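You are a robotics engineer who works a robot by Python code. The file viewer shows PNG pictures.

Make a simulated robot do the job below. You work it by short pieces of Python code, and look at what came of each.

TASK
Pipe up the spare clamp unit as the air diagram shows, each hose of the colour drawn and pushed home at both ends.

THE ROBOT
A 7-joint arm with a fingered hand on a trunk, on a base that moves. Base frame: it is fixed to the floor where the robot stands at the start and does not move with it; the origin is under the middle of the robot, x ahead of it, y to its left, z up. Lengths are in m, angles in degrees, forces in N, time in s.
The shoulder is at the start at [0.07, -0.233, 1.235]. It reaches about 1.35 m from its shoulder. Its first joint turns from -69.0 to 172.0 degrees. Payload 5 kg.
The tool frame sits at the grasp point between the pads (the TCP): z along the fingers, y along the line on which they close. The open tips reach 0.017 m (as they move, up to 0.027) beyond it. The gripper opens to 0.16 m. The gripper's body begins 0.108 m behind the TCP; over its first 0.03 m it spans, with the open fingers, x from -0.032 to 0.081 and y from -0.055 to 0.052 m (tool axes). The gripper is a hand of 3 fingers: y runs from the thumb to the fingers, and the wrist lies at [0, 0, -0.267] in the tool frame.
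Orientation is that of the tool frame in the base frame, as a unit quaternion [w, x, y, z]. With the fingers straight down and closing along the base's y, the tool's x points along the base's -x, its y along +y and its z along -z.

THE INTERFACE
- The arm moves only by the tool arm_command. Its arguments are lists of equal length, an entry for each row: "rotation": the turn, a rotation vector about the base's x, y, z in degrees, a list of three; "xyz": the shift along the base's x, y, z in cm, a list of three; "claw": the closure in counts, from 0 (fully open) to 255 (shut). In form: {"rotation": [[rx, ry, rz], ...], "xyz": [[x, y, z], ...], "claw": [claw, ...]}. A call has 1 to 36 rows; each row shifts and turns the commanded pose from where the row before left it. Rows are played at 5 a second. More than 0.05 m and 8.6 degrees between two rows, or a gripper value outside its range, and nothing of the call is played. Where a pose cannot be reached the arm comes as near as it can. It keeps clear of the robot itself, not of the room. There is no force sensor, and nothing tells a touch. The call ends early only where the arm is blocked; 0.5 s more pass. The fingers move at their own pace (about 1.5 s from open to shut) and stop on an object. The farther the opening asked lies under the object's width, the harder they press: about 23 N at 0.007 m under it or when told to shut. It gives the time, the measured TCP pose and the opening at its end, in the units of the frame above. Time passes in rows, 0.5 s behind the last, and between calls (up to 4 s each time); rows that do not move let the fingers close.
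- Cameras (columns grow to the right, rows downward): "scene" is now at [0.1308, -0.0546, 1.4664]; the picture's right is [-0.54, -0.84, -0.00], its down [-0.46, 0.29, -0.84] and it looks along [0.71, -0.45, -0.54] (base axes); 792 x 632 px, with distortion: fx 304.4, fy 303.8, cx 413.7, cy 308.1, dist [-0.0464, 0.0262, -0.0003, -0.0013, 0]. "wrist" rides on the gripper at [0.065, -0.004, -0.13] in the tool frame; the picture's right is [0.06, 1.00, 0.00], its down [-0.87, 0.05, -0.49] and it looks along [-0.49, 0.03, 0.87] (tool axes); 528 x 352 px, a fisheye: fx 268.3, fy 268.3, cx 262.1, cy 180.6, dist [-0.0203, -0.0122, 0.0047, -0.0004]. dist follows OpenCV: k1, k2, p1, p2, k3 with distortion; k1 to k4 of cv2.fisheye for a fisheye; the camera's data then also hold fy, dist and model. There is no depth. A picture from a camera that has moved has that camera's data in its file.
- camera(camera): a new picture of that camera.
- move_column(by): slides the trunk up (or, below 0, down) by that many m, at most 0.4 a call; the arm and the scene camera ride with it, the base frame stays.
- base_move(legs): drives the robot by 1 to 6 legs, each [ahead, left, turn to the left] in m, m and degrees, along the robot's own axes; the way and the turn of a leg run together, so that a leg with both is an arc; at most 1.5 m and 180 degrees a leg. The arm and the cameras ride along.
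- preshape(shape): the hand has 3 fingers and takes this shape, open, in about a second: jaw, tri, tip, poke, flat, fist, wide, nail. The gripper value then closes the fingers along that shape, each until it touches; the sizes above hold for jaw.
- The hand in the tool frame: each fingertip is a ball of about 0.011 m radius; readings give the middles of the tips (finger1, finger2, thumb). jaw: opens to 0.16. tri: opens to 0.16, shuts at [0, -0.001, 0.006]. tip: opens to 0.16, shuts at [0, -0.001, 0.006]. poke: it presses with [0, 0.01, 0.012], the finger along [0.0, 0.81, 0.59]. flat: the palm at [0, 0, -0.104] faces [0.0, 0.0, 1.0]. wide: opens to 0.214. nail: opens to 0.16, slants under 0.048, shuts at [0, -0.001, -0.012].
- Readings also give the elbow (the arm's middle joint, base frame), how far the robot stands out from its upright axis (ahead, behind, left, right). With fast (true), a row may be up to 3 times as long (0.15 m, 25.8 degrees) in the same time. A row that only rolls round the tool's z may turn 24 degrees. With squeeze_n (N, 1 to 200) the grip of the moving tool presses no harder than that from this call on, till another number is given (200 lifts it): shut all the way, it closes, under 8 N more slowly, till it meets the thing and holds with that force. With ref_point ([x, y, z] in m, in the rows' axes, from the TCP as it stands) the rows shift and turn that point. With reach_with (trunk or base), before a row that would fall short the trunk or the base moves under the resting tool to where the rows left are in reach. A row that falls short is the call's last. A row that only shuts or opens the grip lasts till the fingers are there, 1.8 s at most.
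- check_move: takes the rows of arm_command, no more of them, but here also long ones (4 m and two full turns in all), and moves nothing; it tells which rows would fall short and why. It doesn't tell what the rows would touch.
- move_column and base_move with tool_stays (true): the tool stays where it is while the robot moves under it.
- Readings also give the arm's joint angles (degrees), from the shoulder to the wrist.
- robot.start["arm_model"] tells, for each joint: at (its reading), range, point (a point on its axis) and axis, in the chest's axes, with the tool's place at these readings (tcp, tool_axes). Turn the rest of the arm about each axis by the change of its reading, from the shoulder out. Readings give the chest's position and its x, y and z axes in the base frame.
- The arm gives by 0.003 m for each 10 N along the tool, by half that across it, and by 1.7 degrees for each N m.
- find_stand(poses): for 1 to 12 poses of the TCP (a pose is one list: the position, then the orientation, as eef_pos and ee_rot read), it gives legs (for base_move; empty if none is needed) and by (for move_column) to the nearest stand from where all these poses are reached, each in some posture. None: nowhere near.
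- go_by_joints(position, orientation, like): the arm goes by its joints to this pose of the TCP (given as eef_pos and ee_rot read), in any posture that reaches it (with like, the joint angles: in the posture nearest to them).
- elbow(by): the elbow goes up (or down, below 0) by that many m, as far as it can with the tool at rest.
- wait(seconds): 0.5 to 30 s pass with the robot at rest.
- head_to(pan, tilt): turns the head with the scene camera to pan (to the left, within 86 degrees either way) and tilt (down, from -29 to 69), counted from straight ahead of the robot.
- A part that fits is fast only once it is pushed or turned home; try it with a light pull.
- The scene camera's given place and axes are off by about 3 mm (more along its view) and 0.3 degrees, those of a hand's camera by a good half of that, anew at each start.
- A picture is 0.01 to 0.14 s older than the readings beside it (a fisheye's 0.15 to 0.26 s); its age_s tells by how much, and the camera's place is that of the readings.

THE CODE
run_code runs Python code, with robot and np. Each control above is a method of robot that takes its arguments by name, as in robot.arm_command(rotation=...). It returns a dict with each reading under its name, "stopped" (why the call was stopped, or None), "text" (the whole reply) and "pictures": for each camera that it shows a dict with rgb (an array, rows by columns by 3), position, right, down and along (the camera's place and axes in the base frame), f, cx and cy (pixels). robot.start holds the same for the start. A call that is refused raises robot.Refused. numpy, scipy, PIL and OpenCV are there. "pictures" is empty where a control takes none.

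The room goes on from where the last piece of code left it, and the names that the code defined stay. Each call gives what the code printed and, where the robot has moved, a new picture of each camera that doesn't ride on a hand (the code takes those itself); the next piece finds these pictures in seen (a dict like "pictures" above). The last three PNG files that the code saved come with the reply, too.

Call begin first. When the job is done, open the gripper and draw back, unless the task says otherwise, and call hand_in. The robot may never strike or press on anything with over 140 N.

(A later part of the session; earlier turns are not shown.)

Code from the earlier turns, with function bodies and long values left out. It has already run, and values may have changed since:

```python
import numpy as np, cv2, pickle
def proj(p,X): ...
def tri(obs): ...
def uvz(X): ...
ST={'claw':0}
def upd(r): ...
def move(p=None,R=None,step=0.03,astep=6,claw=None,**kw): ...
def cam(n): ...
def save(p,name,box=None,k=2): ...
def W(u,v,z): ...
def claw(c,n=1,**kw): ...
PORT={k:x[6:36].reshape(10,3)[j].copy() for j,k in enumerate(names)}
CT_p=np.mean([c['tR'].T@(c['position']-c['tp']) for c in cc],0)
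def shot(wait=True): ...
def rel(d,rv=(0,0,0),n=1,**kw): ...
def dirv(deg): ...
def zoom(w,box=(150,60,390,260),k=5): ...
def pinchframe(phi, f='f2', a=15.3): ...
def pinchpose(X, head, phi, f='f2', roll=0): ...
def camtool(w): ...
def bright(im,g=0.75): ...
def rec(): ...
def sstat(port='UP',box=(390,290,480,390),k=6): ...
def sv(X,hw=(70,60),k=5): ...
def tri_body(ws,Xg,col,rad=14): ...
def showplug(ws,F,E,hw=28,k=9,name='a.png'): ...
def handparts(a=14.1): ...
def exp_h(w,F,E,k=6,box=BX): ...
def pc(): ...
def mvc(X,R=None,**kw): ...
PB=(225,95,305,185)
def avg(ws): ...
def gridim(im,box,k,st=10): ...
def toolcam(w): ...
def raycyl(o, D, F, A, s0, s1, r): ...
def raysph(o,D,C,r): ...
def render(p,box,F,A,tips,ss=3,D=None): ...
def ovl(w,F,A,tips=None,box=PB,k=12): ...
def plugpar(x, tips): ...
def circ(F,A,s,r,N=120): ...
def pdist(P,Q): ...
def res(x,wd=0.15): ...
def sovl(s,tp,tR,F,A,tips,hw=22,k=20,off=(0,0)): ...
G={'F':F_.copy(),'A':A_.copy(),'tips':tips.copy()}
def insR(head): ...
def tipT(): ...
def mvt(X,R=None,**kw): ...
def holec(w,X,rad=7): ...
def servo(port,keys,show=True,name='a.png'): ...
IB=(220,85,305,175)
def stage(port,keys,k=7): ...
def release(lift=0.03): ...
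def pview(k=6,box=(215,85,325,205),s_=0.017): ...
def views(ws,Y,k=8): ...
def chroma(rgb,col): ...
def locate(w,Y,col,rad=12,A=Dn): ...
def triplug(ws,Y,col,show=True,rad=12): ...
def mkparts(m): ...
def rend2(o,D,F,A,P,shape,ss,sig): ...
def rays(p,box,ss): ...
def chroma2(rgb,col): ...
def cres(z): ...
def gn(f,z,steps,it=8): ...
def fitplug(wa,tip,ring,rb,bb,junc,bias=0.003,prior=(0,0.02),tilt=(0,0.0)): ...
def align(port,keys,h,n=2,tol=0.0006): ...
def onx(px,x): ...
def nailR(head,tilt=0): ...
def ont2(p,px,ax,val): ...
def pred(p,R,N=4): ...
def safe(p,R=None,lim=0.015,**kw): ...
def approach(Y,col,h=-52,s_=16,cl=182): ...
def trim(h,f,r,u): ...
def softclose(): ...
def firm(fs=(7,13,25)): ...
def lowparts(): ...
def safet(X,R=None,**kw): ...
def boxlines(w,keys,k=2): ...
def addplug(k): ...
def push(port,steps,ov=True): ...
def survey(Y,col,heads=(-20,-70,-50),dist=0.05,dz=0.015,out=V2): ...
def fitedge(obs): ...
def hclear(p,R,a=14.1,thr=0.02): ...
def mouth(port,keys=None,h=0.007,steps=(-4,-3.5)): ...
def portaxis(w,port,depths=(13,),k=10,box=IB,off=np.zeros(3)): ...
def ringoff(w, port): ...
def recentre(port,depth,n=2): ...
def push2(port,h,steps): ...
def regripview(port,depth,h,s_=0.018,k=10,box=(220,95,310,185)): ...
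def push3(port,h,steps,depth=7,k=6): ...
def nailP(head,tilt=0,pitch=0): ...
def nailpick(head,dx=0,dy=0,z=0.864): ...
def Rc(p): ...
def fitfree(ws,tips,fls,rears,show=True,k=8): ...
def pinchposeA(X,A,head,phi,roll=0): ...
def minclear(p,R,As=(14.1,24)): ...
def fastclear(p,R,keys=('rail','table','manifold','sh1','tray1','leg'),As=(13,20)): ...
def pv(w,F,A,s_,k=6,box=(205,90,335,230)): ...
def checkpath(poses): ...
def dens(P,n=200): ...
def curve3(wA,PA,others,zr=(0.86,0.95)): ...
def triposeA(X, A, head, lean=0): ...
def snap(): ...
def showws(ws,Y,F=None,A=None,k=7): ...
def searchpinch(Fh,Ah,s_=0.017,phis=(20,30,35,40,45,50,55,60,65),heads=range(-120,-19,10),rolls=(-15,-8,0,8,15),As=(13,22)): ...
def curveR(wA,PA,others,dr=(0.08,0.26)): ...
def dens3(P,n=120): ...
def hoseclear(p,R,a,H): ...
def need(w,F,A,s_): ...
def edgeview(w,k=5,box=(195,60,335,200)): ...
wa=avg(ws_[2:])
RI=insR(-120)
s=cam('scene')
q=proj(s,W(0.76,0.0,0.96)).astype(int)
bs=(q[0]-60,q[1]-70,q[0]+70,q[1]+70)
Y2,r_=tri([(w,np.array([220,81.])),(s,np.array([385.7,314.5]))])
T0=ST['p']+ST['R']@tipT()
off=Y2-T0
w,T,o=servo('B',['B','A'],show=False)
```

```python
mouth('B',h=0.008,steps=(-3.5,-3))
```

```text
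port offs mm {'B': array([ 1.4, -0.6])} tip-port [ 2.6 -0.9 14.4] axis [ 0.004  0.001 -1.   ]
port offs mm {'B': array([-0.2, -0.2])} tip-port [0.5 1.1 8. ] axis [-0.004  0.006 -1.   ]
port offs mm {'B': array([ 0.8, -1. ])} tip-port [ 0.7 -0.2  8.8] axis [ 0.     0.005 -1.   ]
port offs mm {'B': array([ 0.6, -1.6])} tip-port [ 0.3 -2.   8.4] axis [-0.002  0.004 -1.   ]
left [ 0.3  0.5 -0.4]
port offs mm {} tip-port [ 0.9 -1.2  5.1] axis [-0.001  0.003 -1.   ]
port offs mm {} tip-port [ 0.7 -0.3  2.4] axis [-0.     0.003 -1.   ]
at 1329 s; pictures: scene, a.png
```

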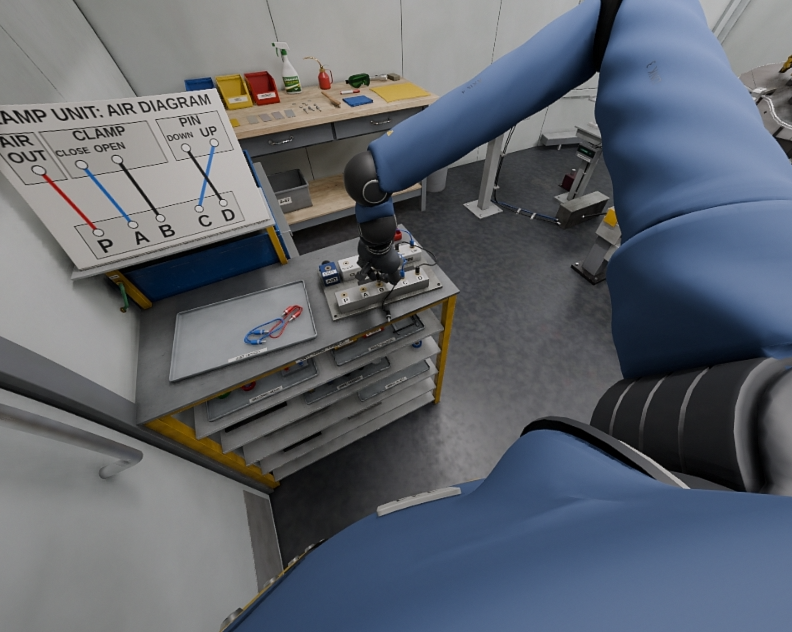

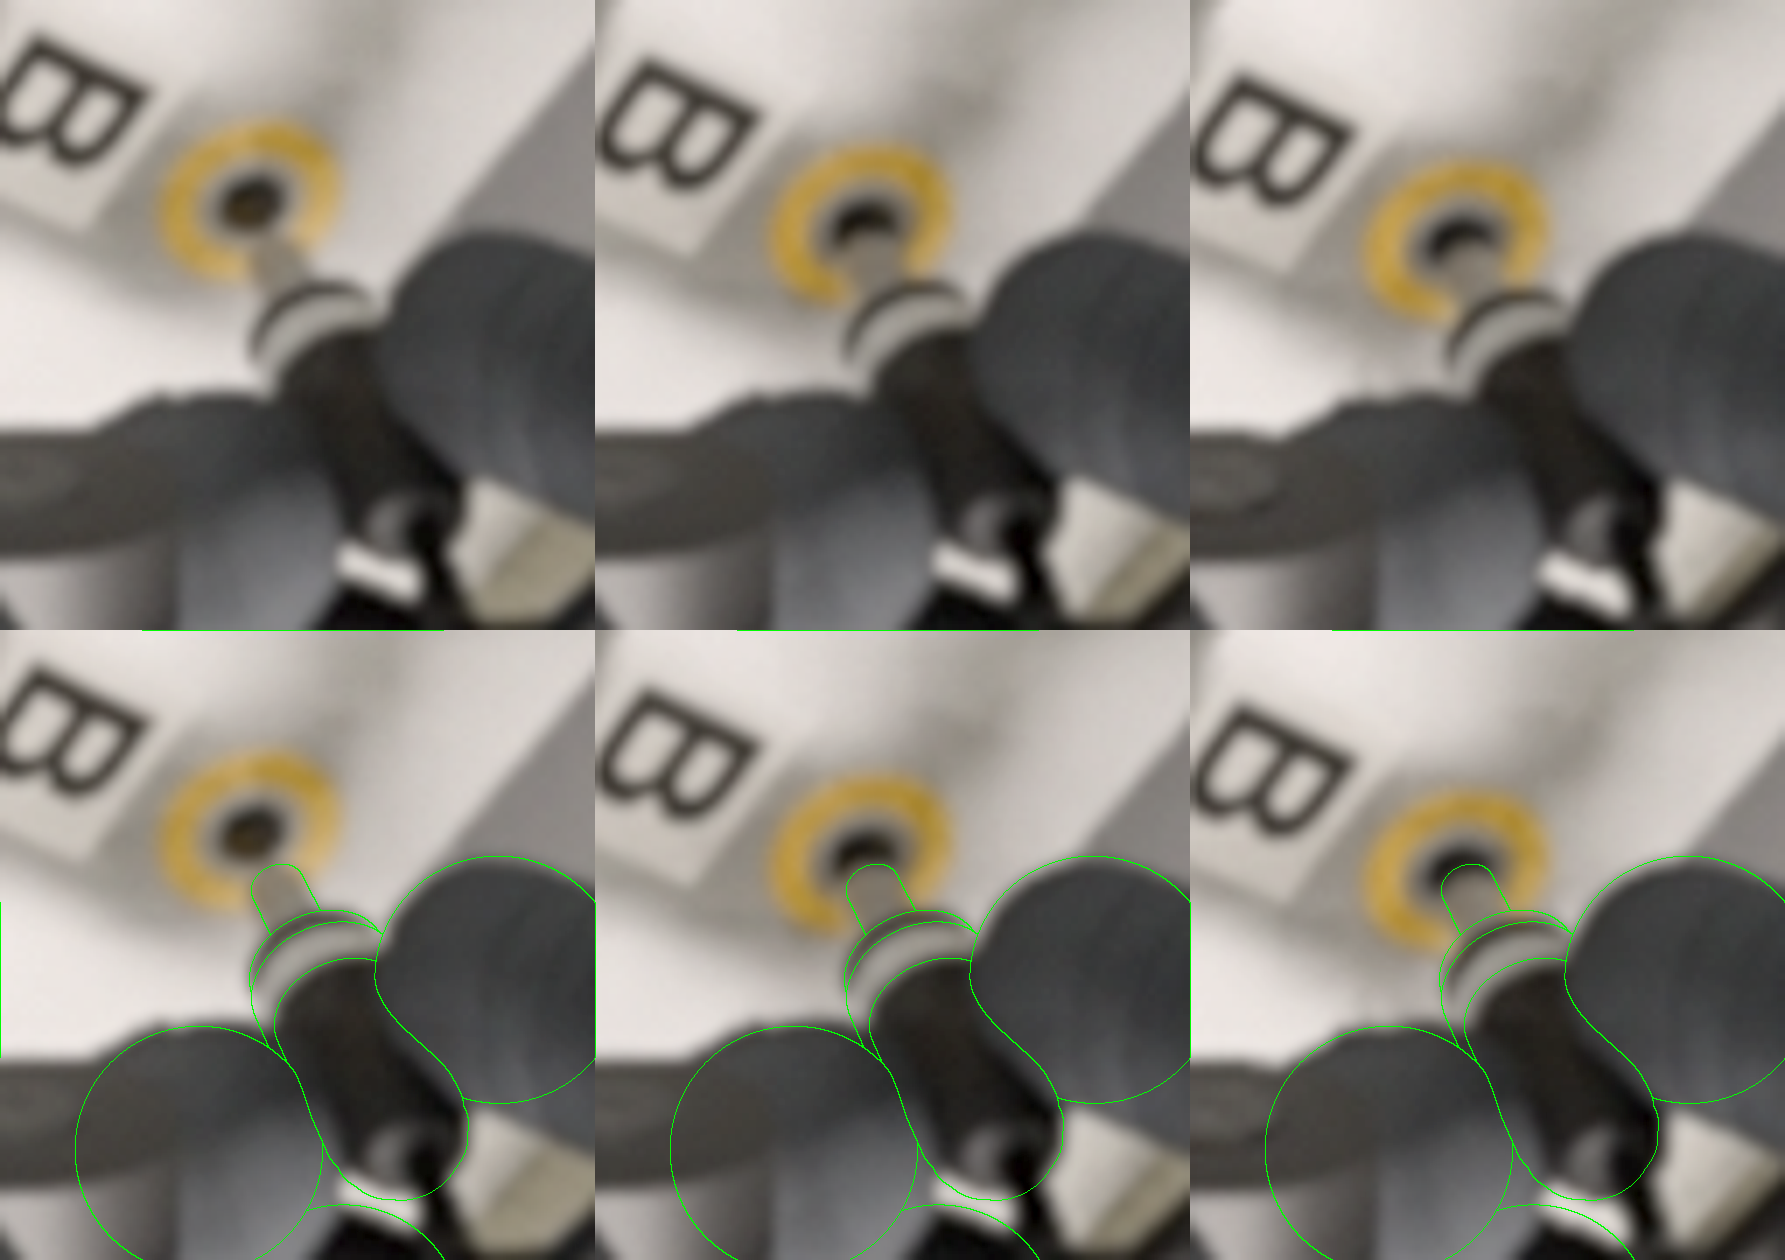

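```python
rel([0,0,0.005],n=2)
d=G['F']-CT_p; d/=np.linalg.norm(d); G['F']=G['F']+d*0.0045; print(uvz(ST['R']@d*4.5)); lowparts()
mouth('B',h=0.006,steps=(-4,-3.5))
```

```text
[-1.556  -2.4799 -3.4174]
{'f1': np.float64(4.6), 'f2': np.float64(15.2), 'th': np.float64(6.0), 'f1n-1': np.float64(5.2), 'f2n-1': np.float64(15.8), 'thn-1': np.float64(5.0), 'f1n1': np.float64(2.1), 'f2n1': np.float64(12.7), 'thn1': np.float64(1.9)}
port offs mm {} tip-port [-1.5 -4.8  4.2] axis [-0.003  0.004 -1.   ]
no port seen
port offs mm {} tip-port [-1.  -4.8 -1.3] axis [-0.001  0.005 -1.   ]
port offs mm {} tip-port [-0.7 -4.6 -2.9] axis [ 0.003  0.001 -1.   ]
at 1333 s; pictures: scene, a.png
```

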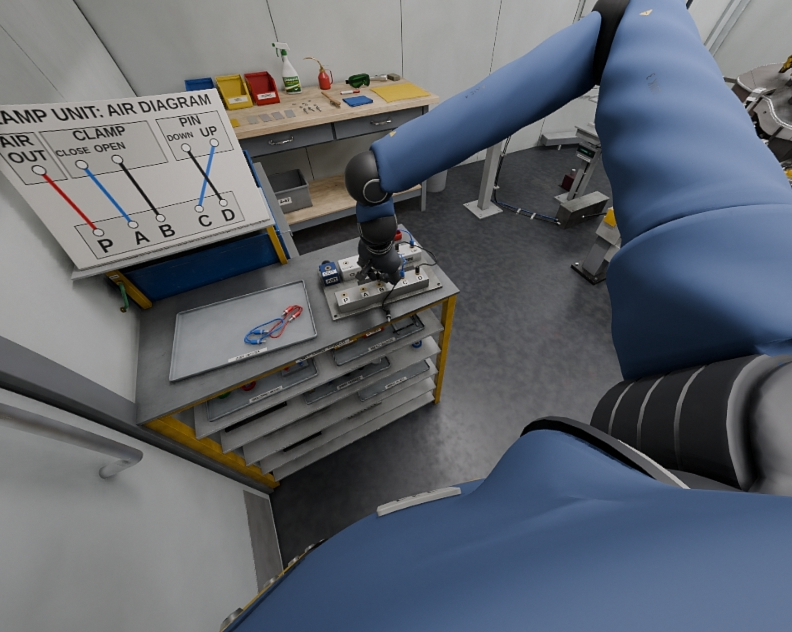

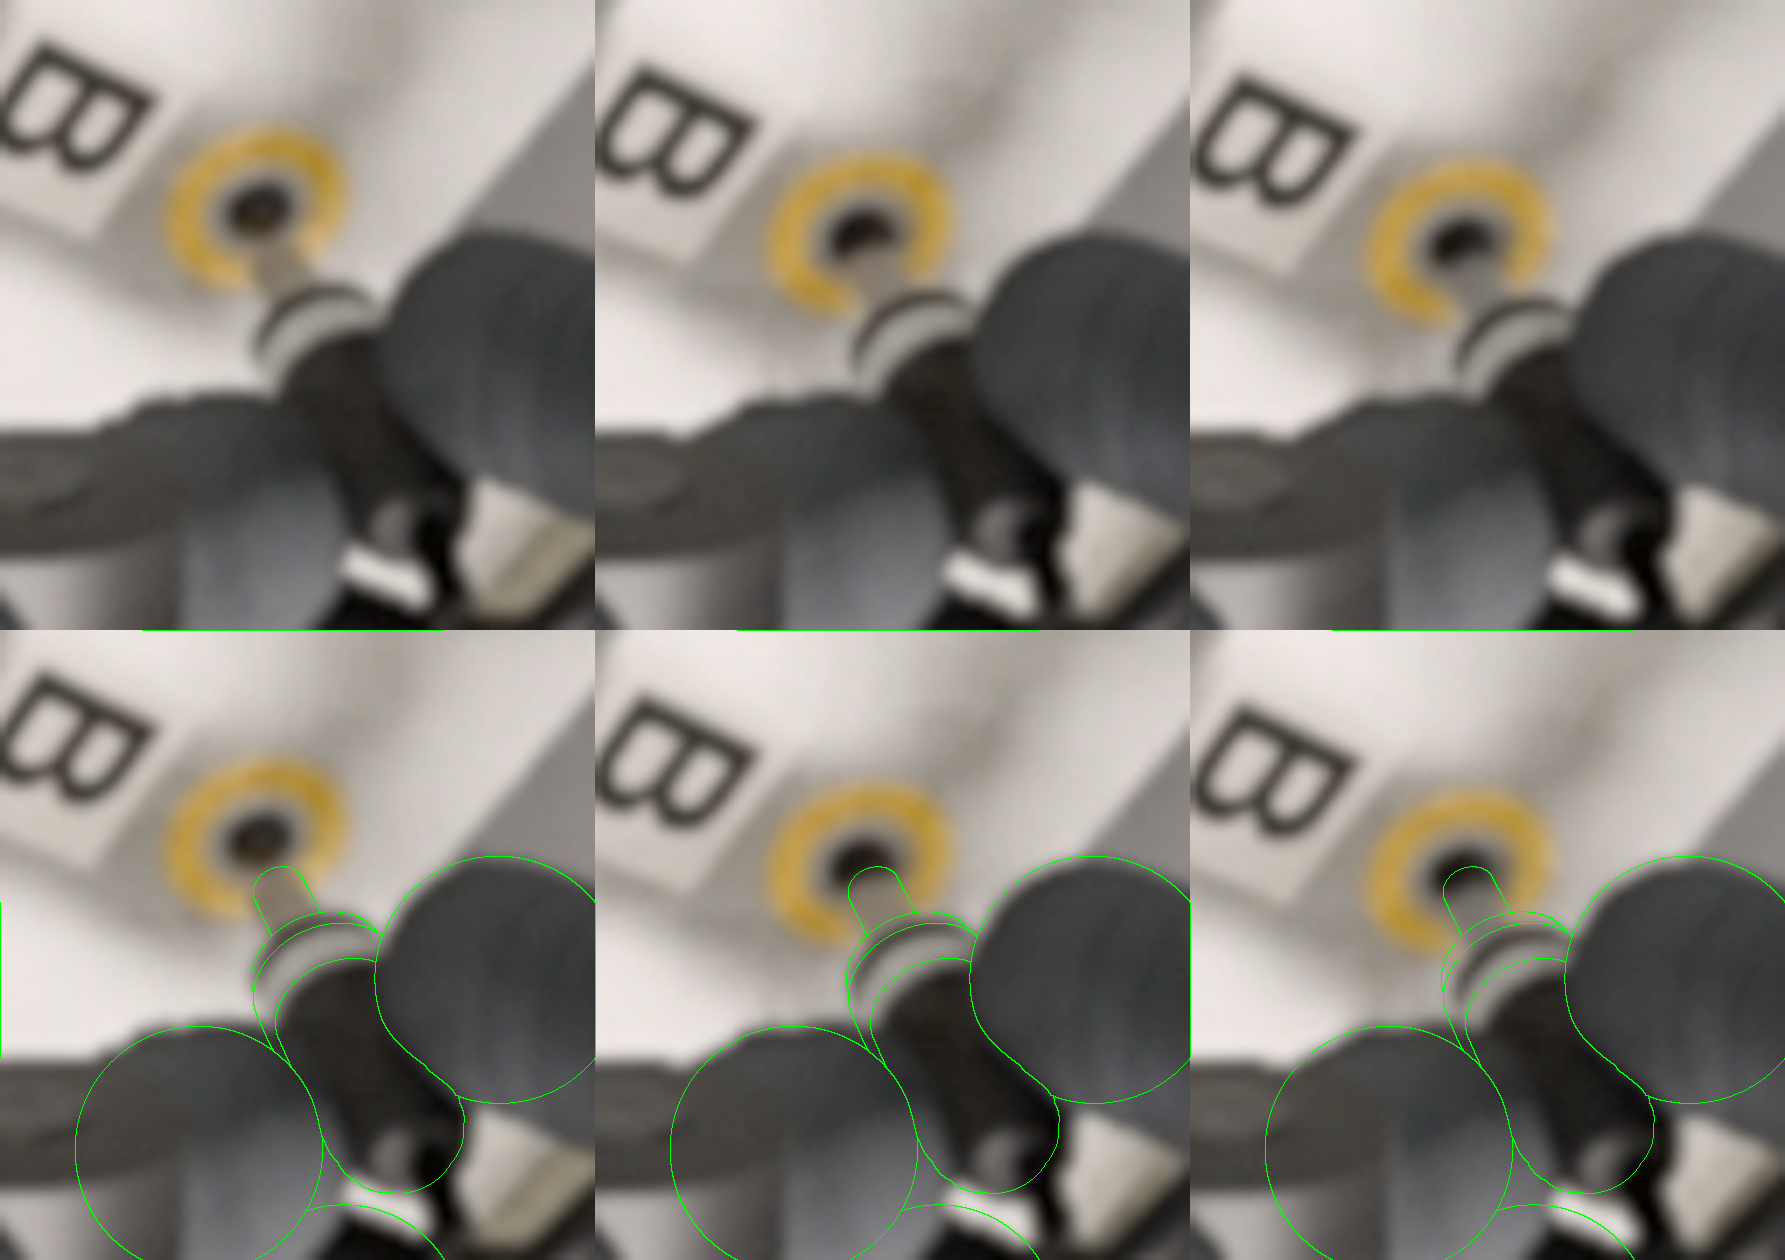

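```python
rel([0,0,0.012],n=3)
def align2(port,h,n=3,tol=0.0006,shift=np.zeros(3)):
    for i in range(n+1):
        w=shot(); o=ringoff(w,port); tp,tR=camtool(w); d=PORT[port]+o+shift+[0,0,h]-(tp+tR@tipT()); print('ring',(uvz(o)*1000).round(1),'need',(uvz(d)*1000).round(1))
        if i==n or (np.linalg.norm(d[:2])<tol and abs(d[2])<0.0015): break
        if np.linalg.norm(d[:2])<tol: d[:2]=0
        rel(d,n=max(1,int(np.linalg.norm(d)/0.005)))
    return w,o
w,o=align2('B',0.006,n=2); print(ST['r']['fingertips'])
save(np.hstack([gridim(bright(zoom(w,IB,10)),IB,10),ovl(w,G['F'],G['A'],G['tips'],box=IB,k=10)]),'a.png',k=1)
```

```text
ring [-0.5 -0.2  0. ] need [ 3.2  3.9 -1.1]
ring [ 1.  -0.2  0. ] need [-0.1  0.2 -0. ]
[[0.0148, 0.0146, 0.0082], [-0.0146, 0.003, 0.004], [0.0003, -0.0082, 0.0043]]
at 1336 s; pictures: scene, a.png
```

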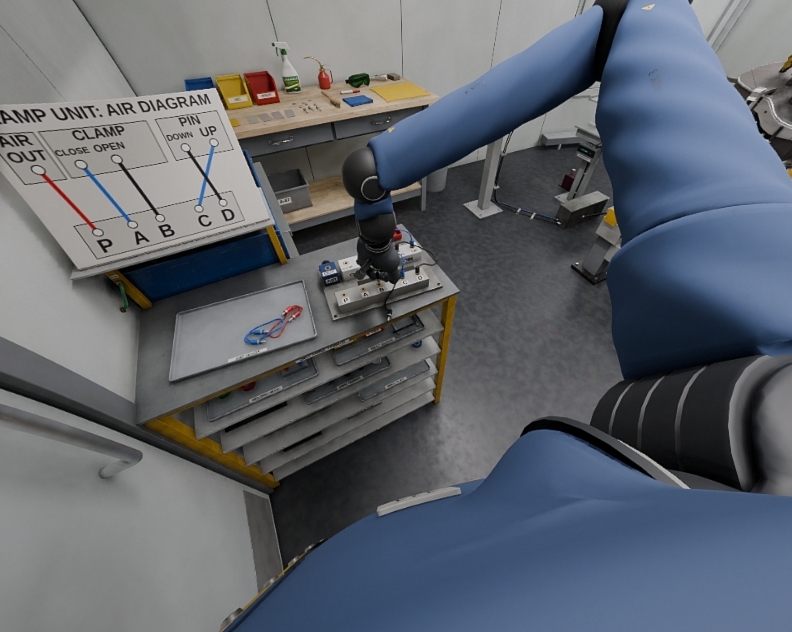

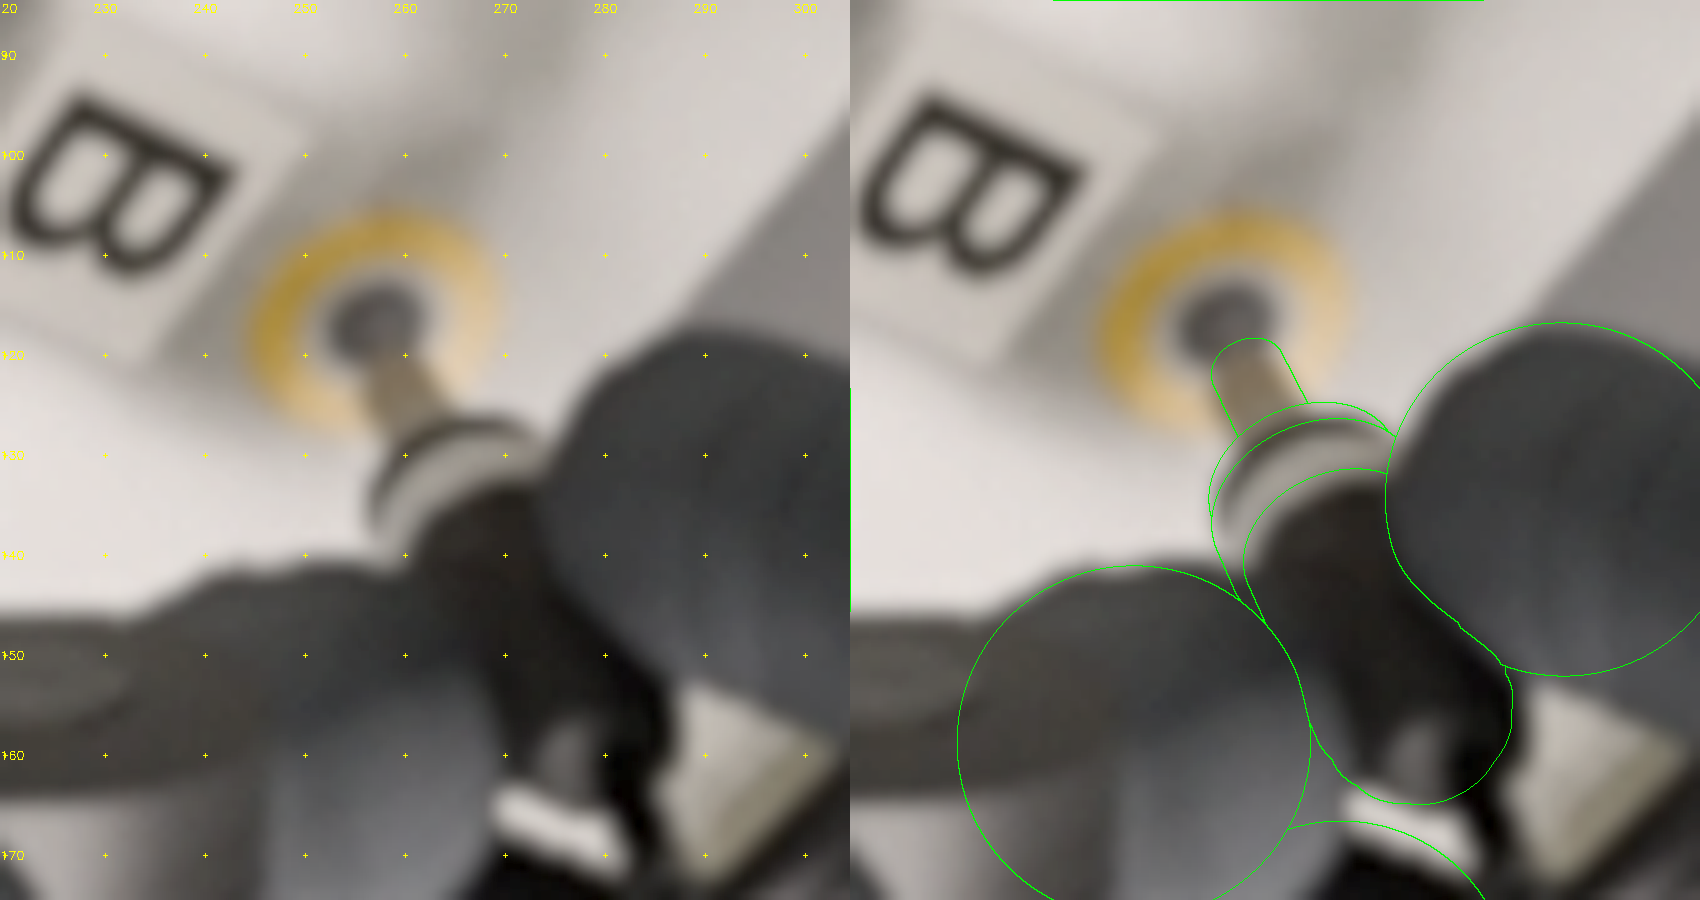

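```python
push2('B',-120,[(0,0,-4),(0,0,-3),(0,0,-3)])
```

```text
tip rel ring (fwd,right,up) [-1.1 -0.8  3.4] [[0.0148, 0.0146, 0.0082], [-0.0146, 0.003, 0.004], [0.0003, -0.0082, 0.0043]]
tip rel ring (fwd,right,up) [-0.3  0.6 -1. ] [[0.0148, 0.0146, 0.0082], [-0.0146, 0.003, 0.004], [0.0003, -0.0082, 0.0043]]
tip rel ring (fwd,right,up) [-0.7 -0.  -3.3] [[0.0148, 0.0146, 0.0082], [-0.0152, 0.0019, 0.0047], [0.0003, -0.0082, 0.0043]]
at 1340 s; pictures: scene, a.png
```

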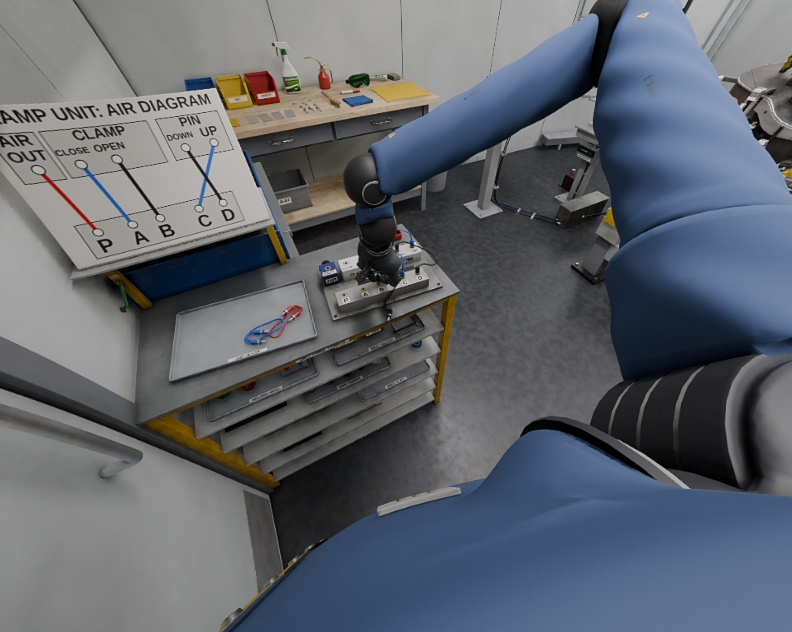

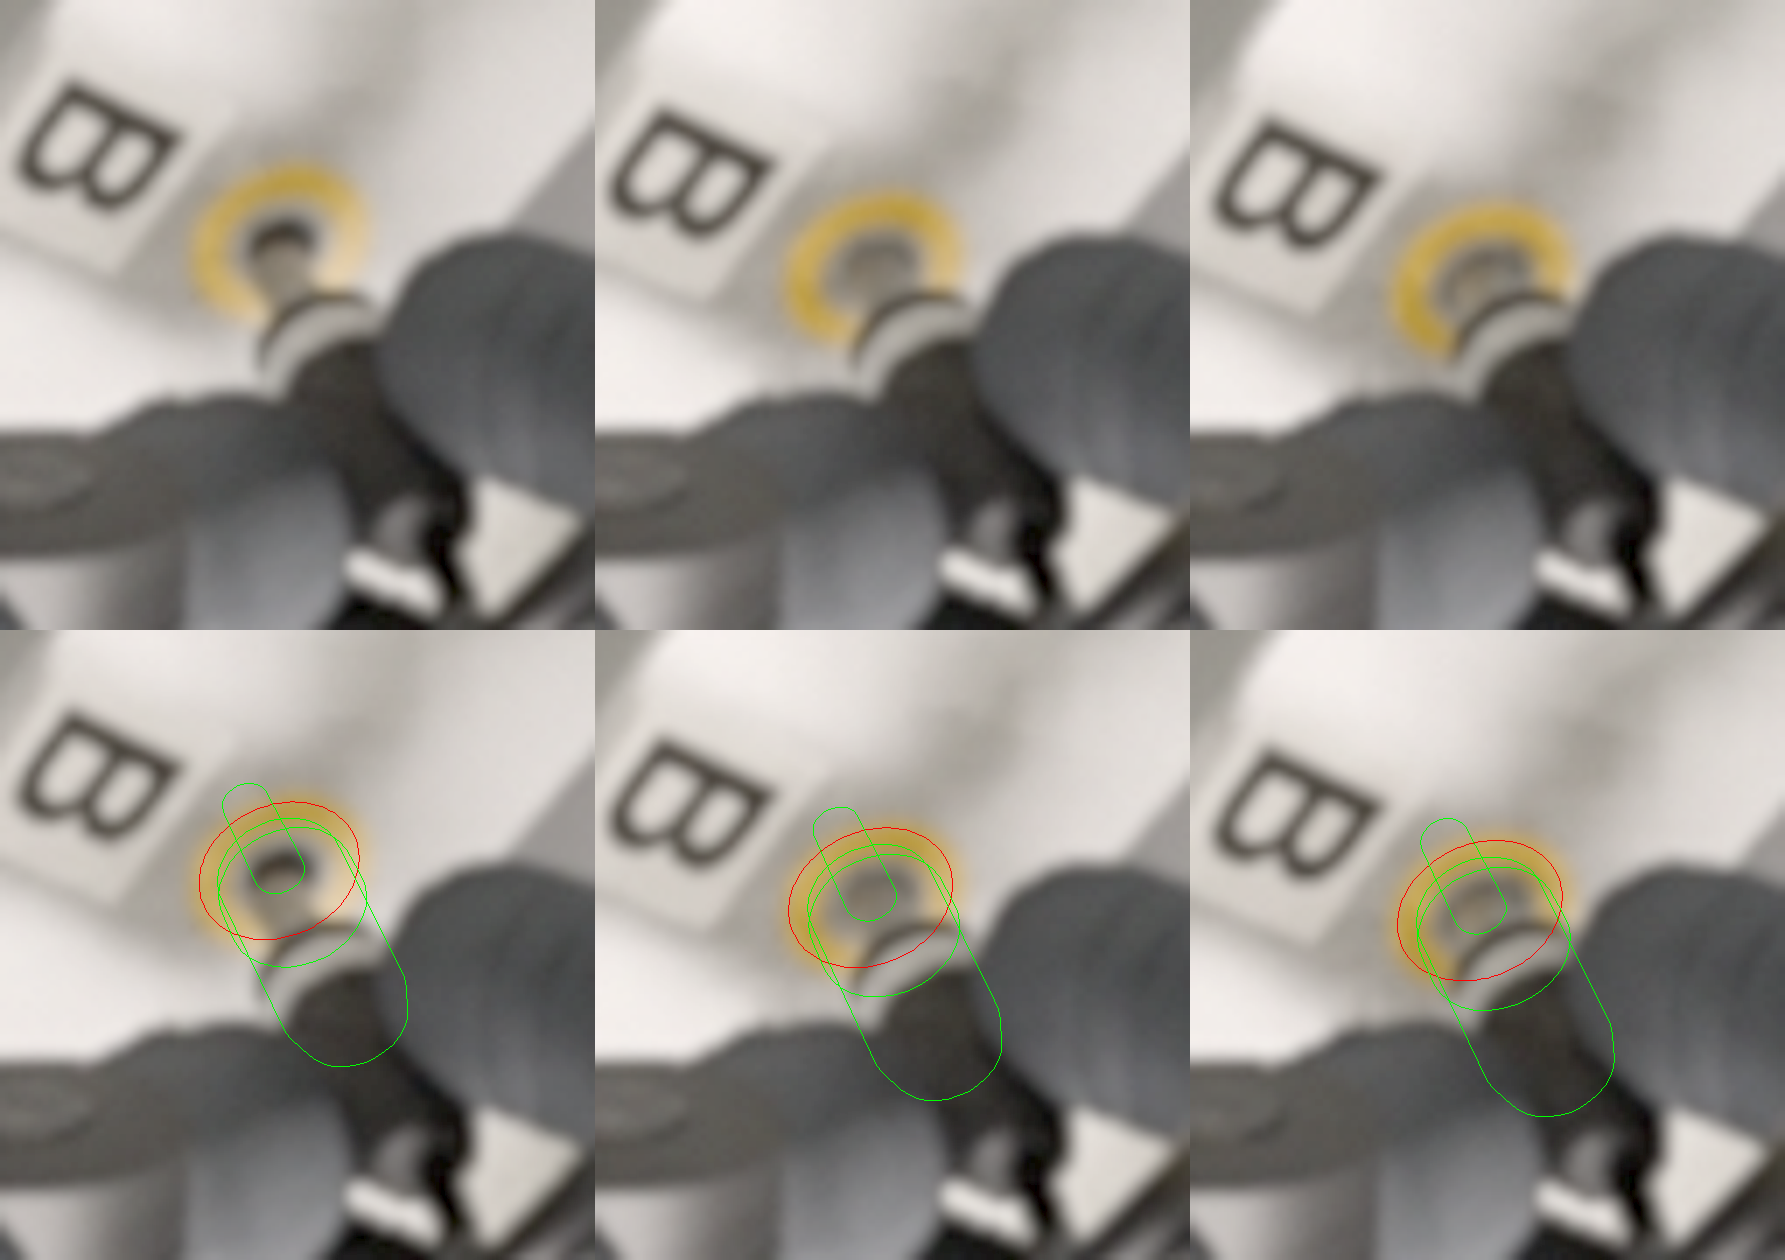

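```python
push2('B',-120,[(0.5,0,-4),(0,0,-4),(0,0,-4)])
```

```text
tip rel ring (fwd,right,up) [ 0.4  0.4 -6.6] [[0.0148, 0.0146, 0.0082], [-0.0152, 0.0019, 0.0047], [0.0003, -0.0059, 0.0031]]
tip rel ring (fwd,right,up) [-0.8  0.7 -8.3] [[0.015, 0.014, 0.0084], [-0.0152, 0.0019, 0.0047], [0.0003, -0.0059, 0.0031]]
tip rel ring (fwd,right,up) [  0.    0.5 -10.4] [[0.015, 0.014, 0.0084], [-0.0152, 0.0019, 0.0047], [0.0008, -0.0073, 0.003]]
at 1344 s; pictures: scene, a.png
```

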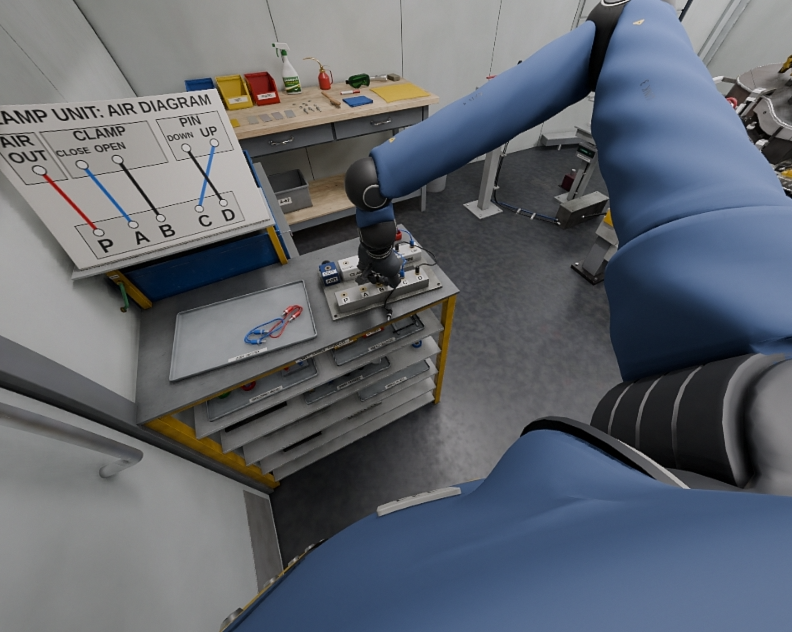

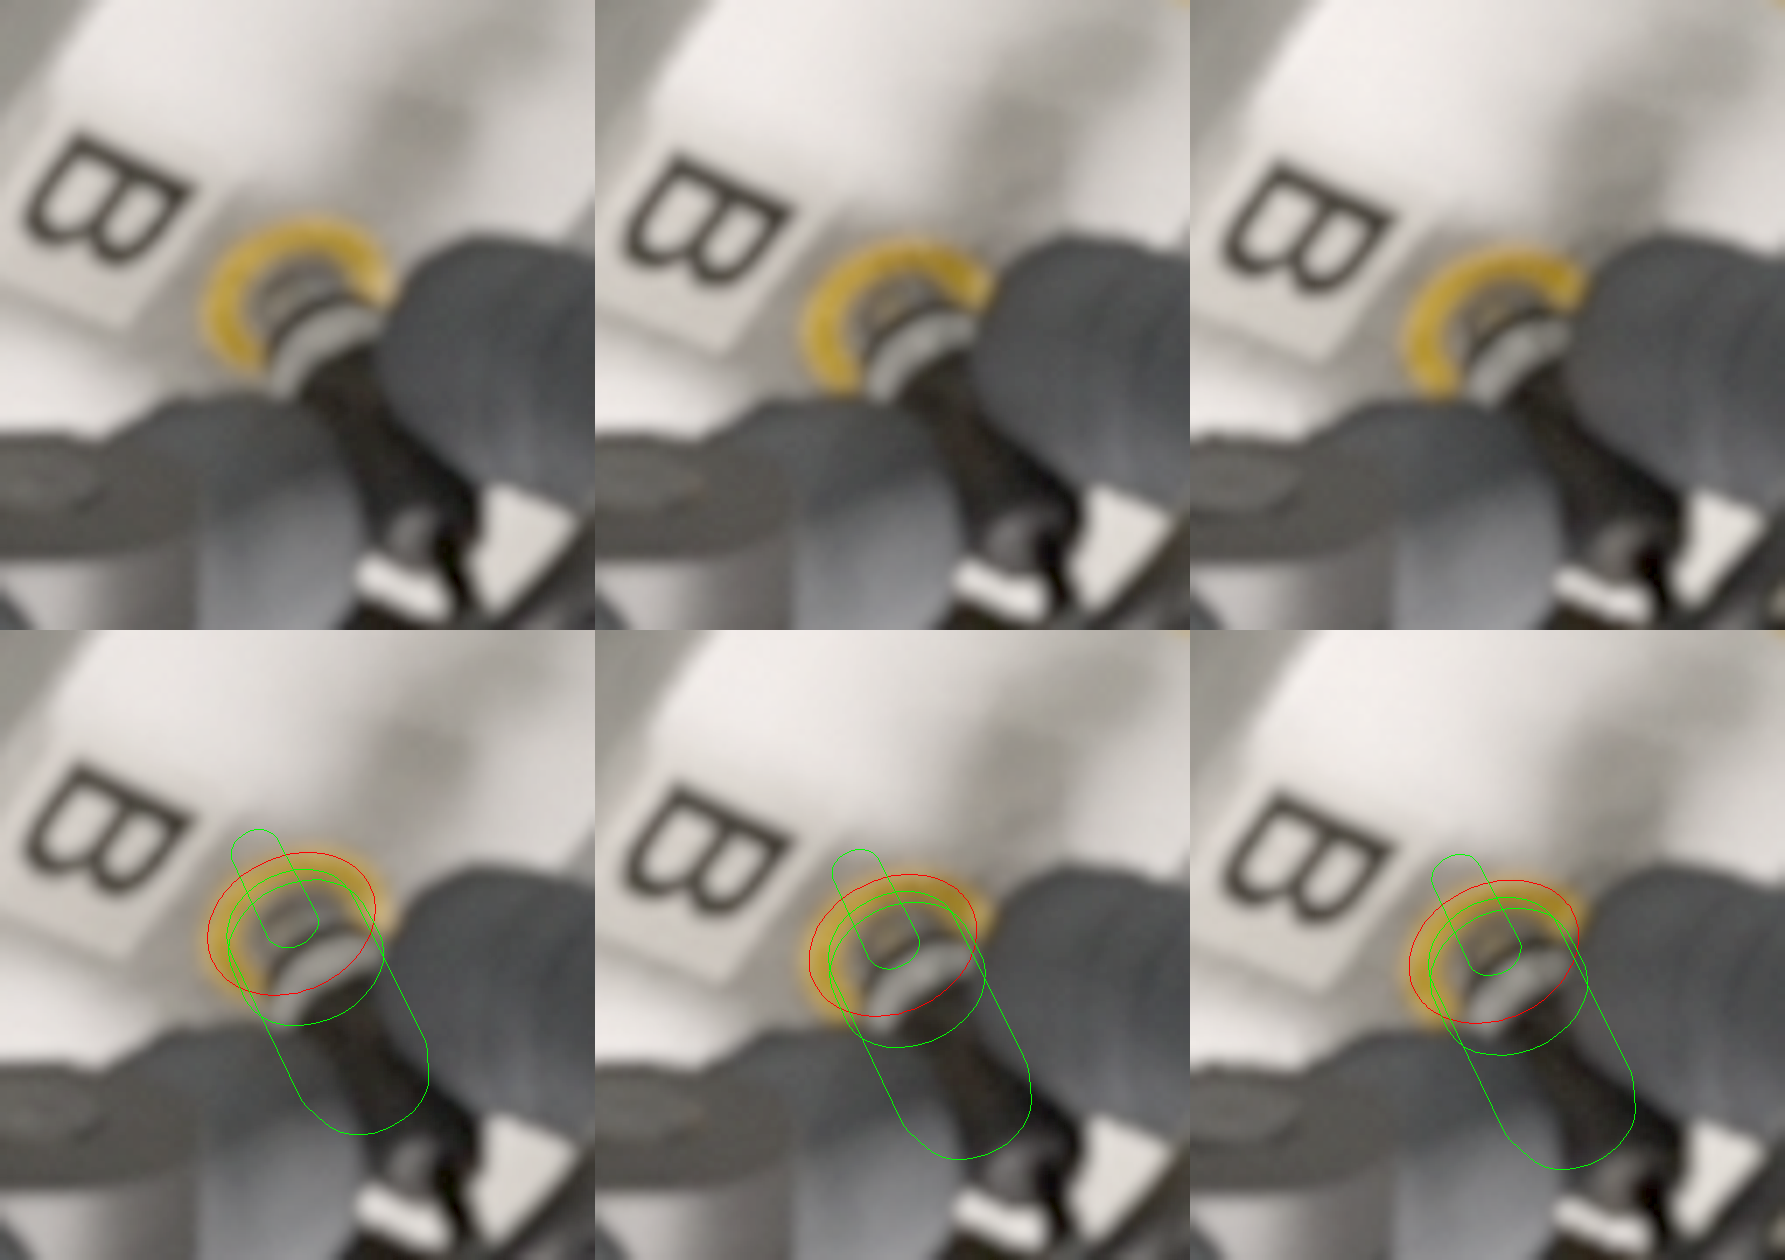

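```python
rel([0,0,0.004]+dirv(-30)*-0.001,n=3)
upd(robot.arm_command(rotation=[[0,0,0]]*4,xyz=[[0,0,0.05],[0,0,0.05],[0,0,0.0],[0,0,0.0]],claw=[238,234,230,224])); ST['claw']=224
w=shot(); o=ringoff(w,'B'); print(ST['r']['fingertips'])
save(np.hstack([bright(zoom(w,IB,9),0.6),portaxis(w,'B',(7,),k=9,off=o)]),'a.png',k=1); save(w['rgb'],'b.png',k=2)
```

```text
[[0.0155, 0.0203, 0.0064], [-0.0159, 0.0203, 0.0061], [-0.0002, -0.0221, 0.0057]]
at 1347 s; pictures: scene, a.png, b.png
```

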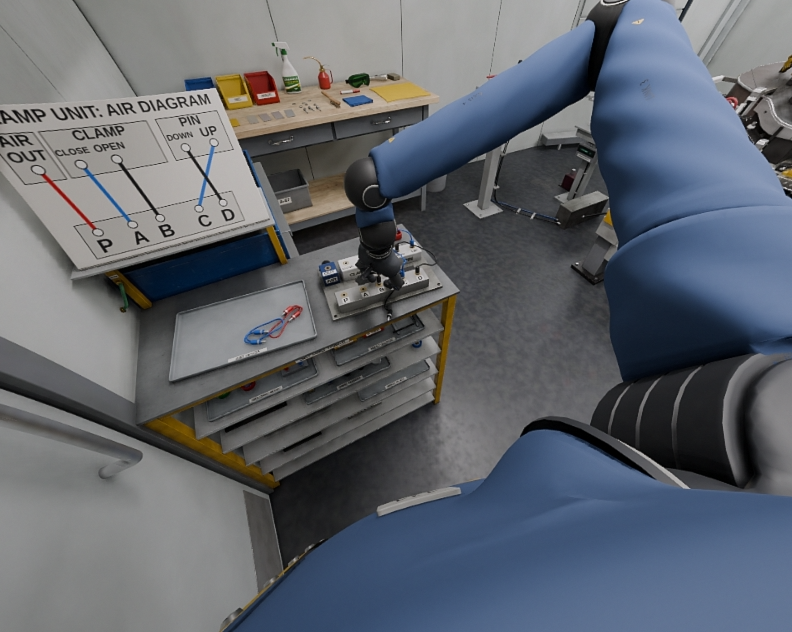

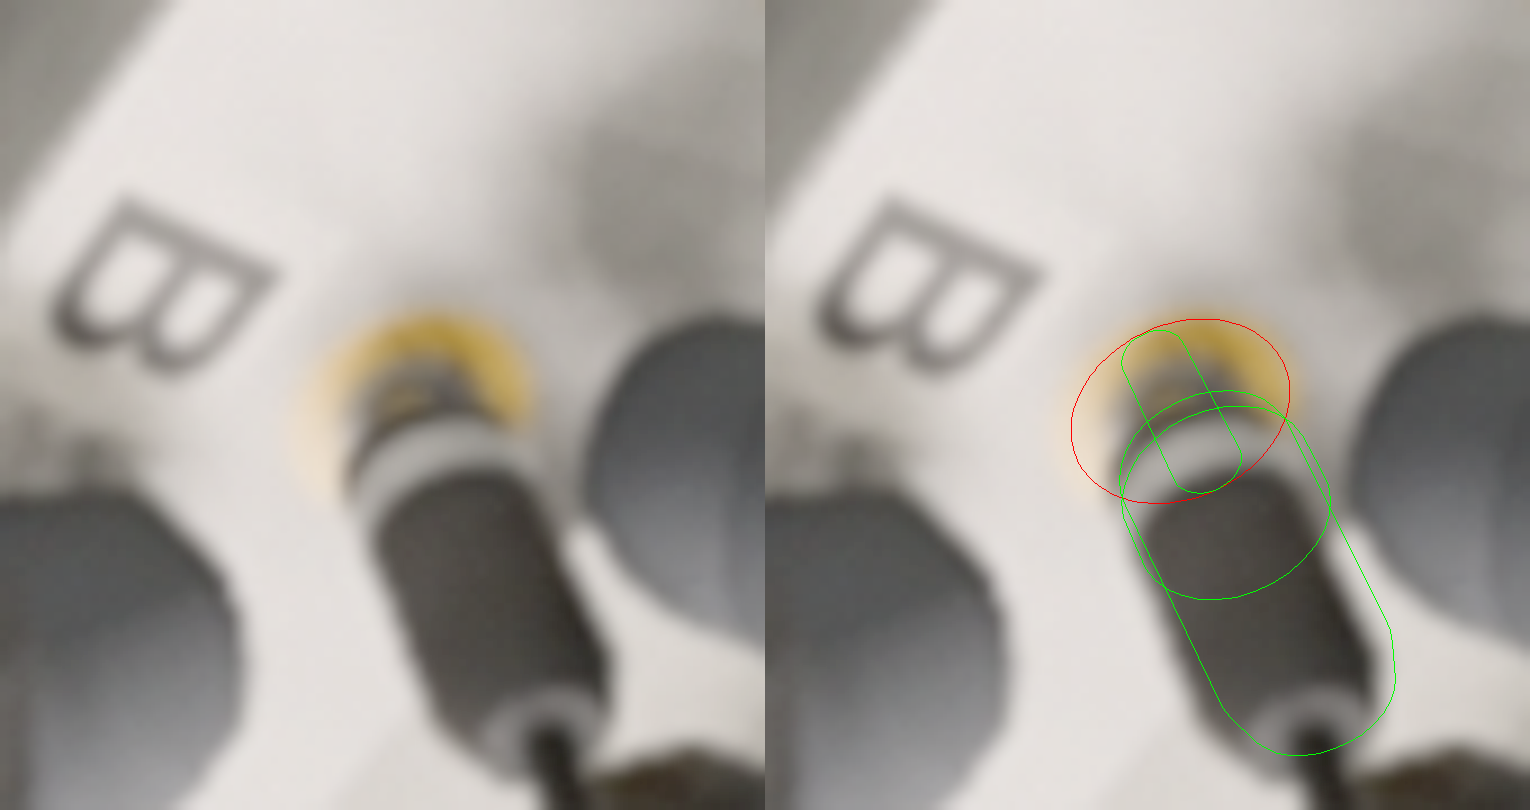

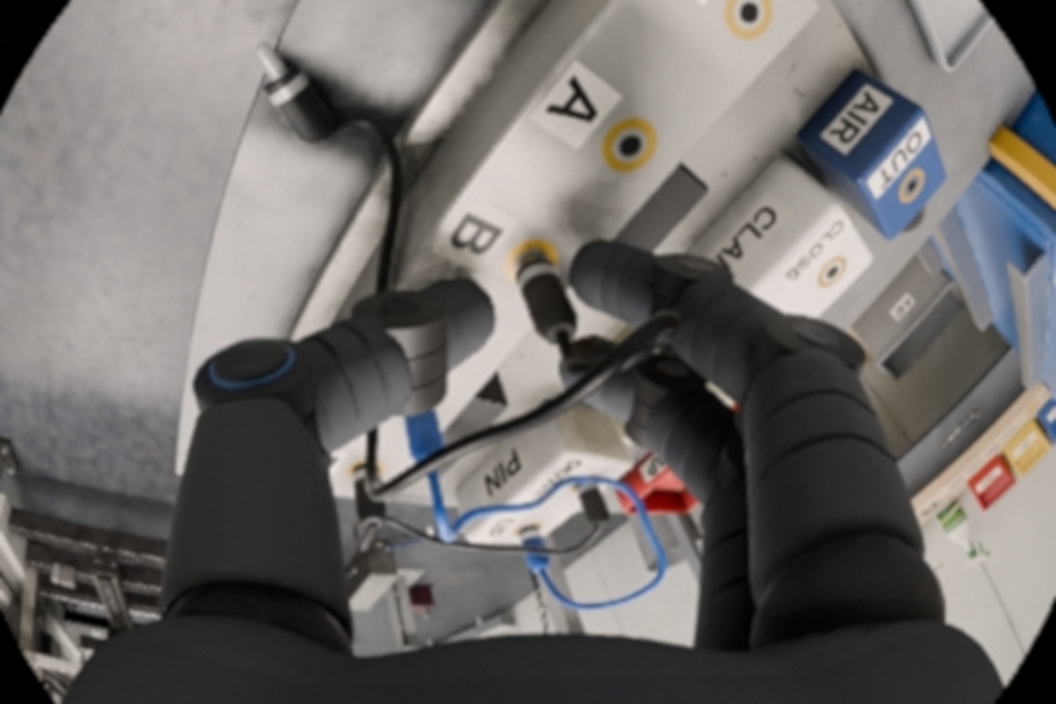

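```python
PHI=15; c,e,l,n=pinchframe(PHI,'f1')
def toregrip(port,h,depth=7,s_=0.0185,fw=1.0,rt=-1.0):
    w=shot(); o=ringoff(w,port)
    X=PORT[port]+o+[0,0,(13-depth)/1000+s_]+dirv(h)*fw/1e3+dirv(h+90)*rt/1e3
    p1,R1=pinchpose(X,h,PHI,'f1'); print(hclear(p1,R1,22)); claw(221)
    move(p1,R1,step=0.003,astep=2.5)
    for i in range(2):
        w,o,d=regripview(port,depth,h,s_=s_); d=d+dirv(h)*fw/1e3+dirv(h+90)*rt/1e3
        if np.linalg.norm(d)<0.001 or i==1: break
        rel(d,n=1)
toregrip('B',-120)
```

```text
{'manifold': (8.6, 'tnail')}
claw 221 w 0.0206 [[0.0147, 0.0208, 0.0062], [-0.0151, 0.0206, 0.0064], [-0.0002, -0.0221, 0.0057]]
at [ 0.6408 -0.3628  0.9385] err mm [ 0.2 -1.9 -1. ] deg 0.1 w 0.0229 J [108.7, 35.5, -121.2, 117.0, -69.2, -10.3, 137.5]
ring off [-1.  -0.2  0. ] need (fwd,right,up) [-1.3 -2.3  0.4]
ring off [ 0.5 -1.   0. ] need (fwd,right,up) [-0.   1.8 -0.4]
at 1352 s; pictures: scene, a.png
```

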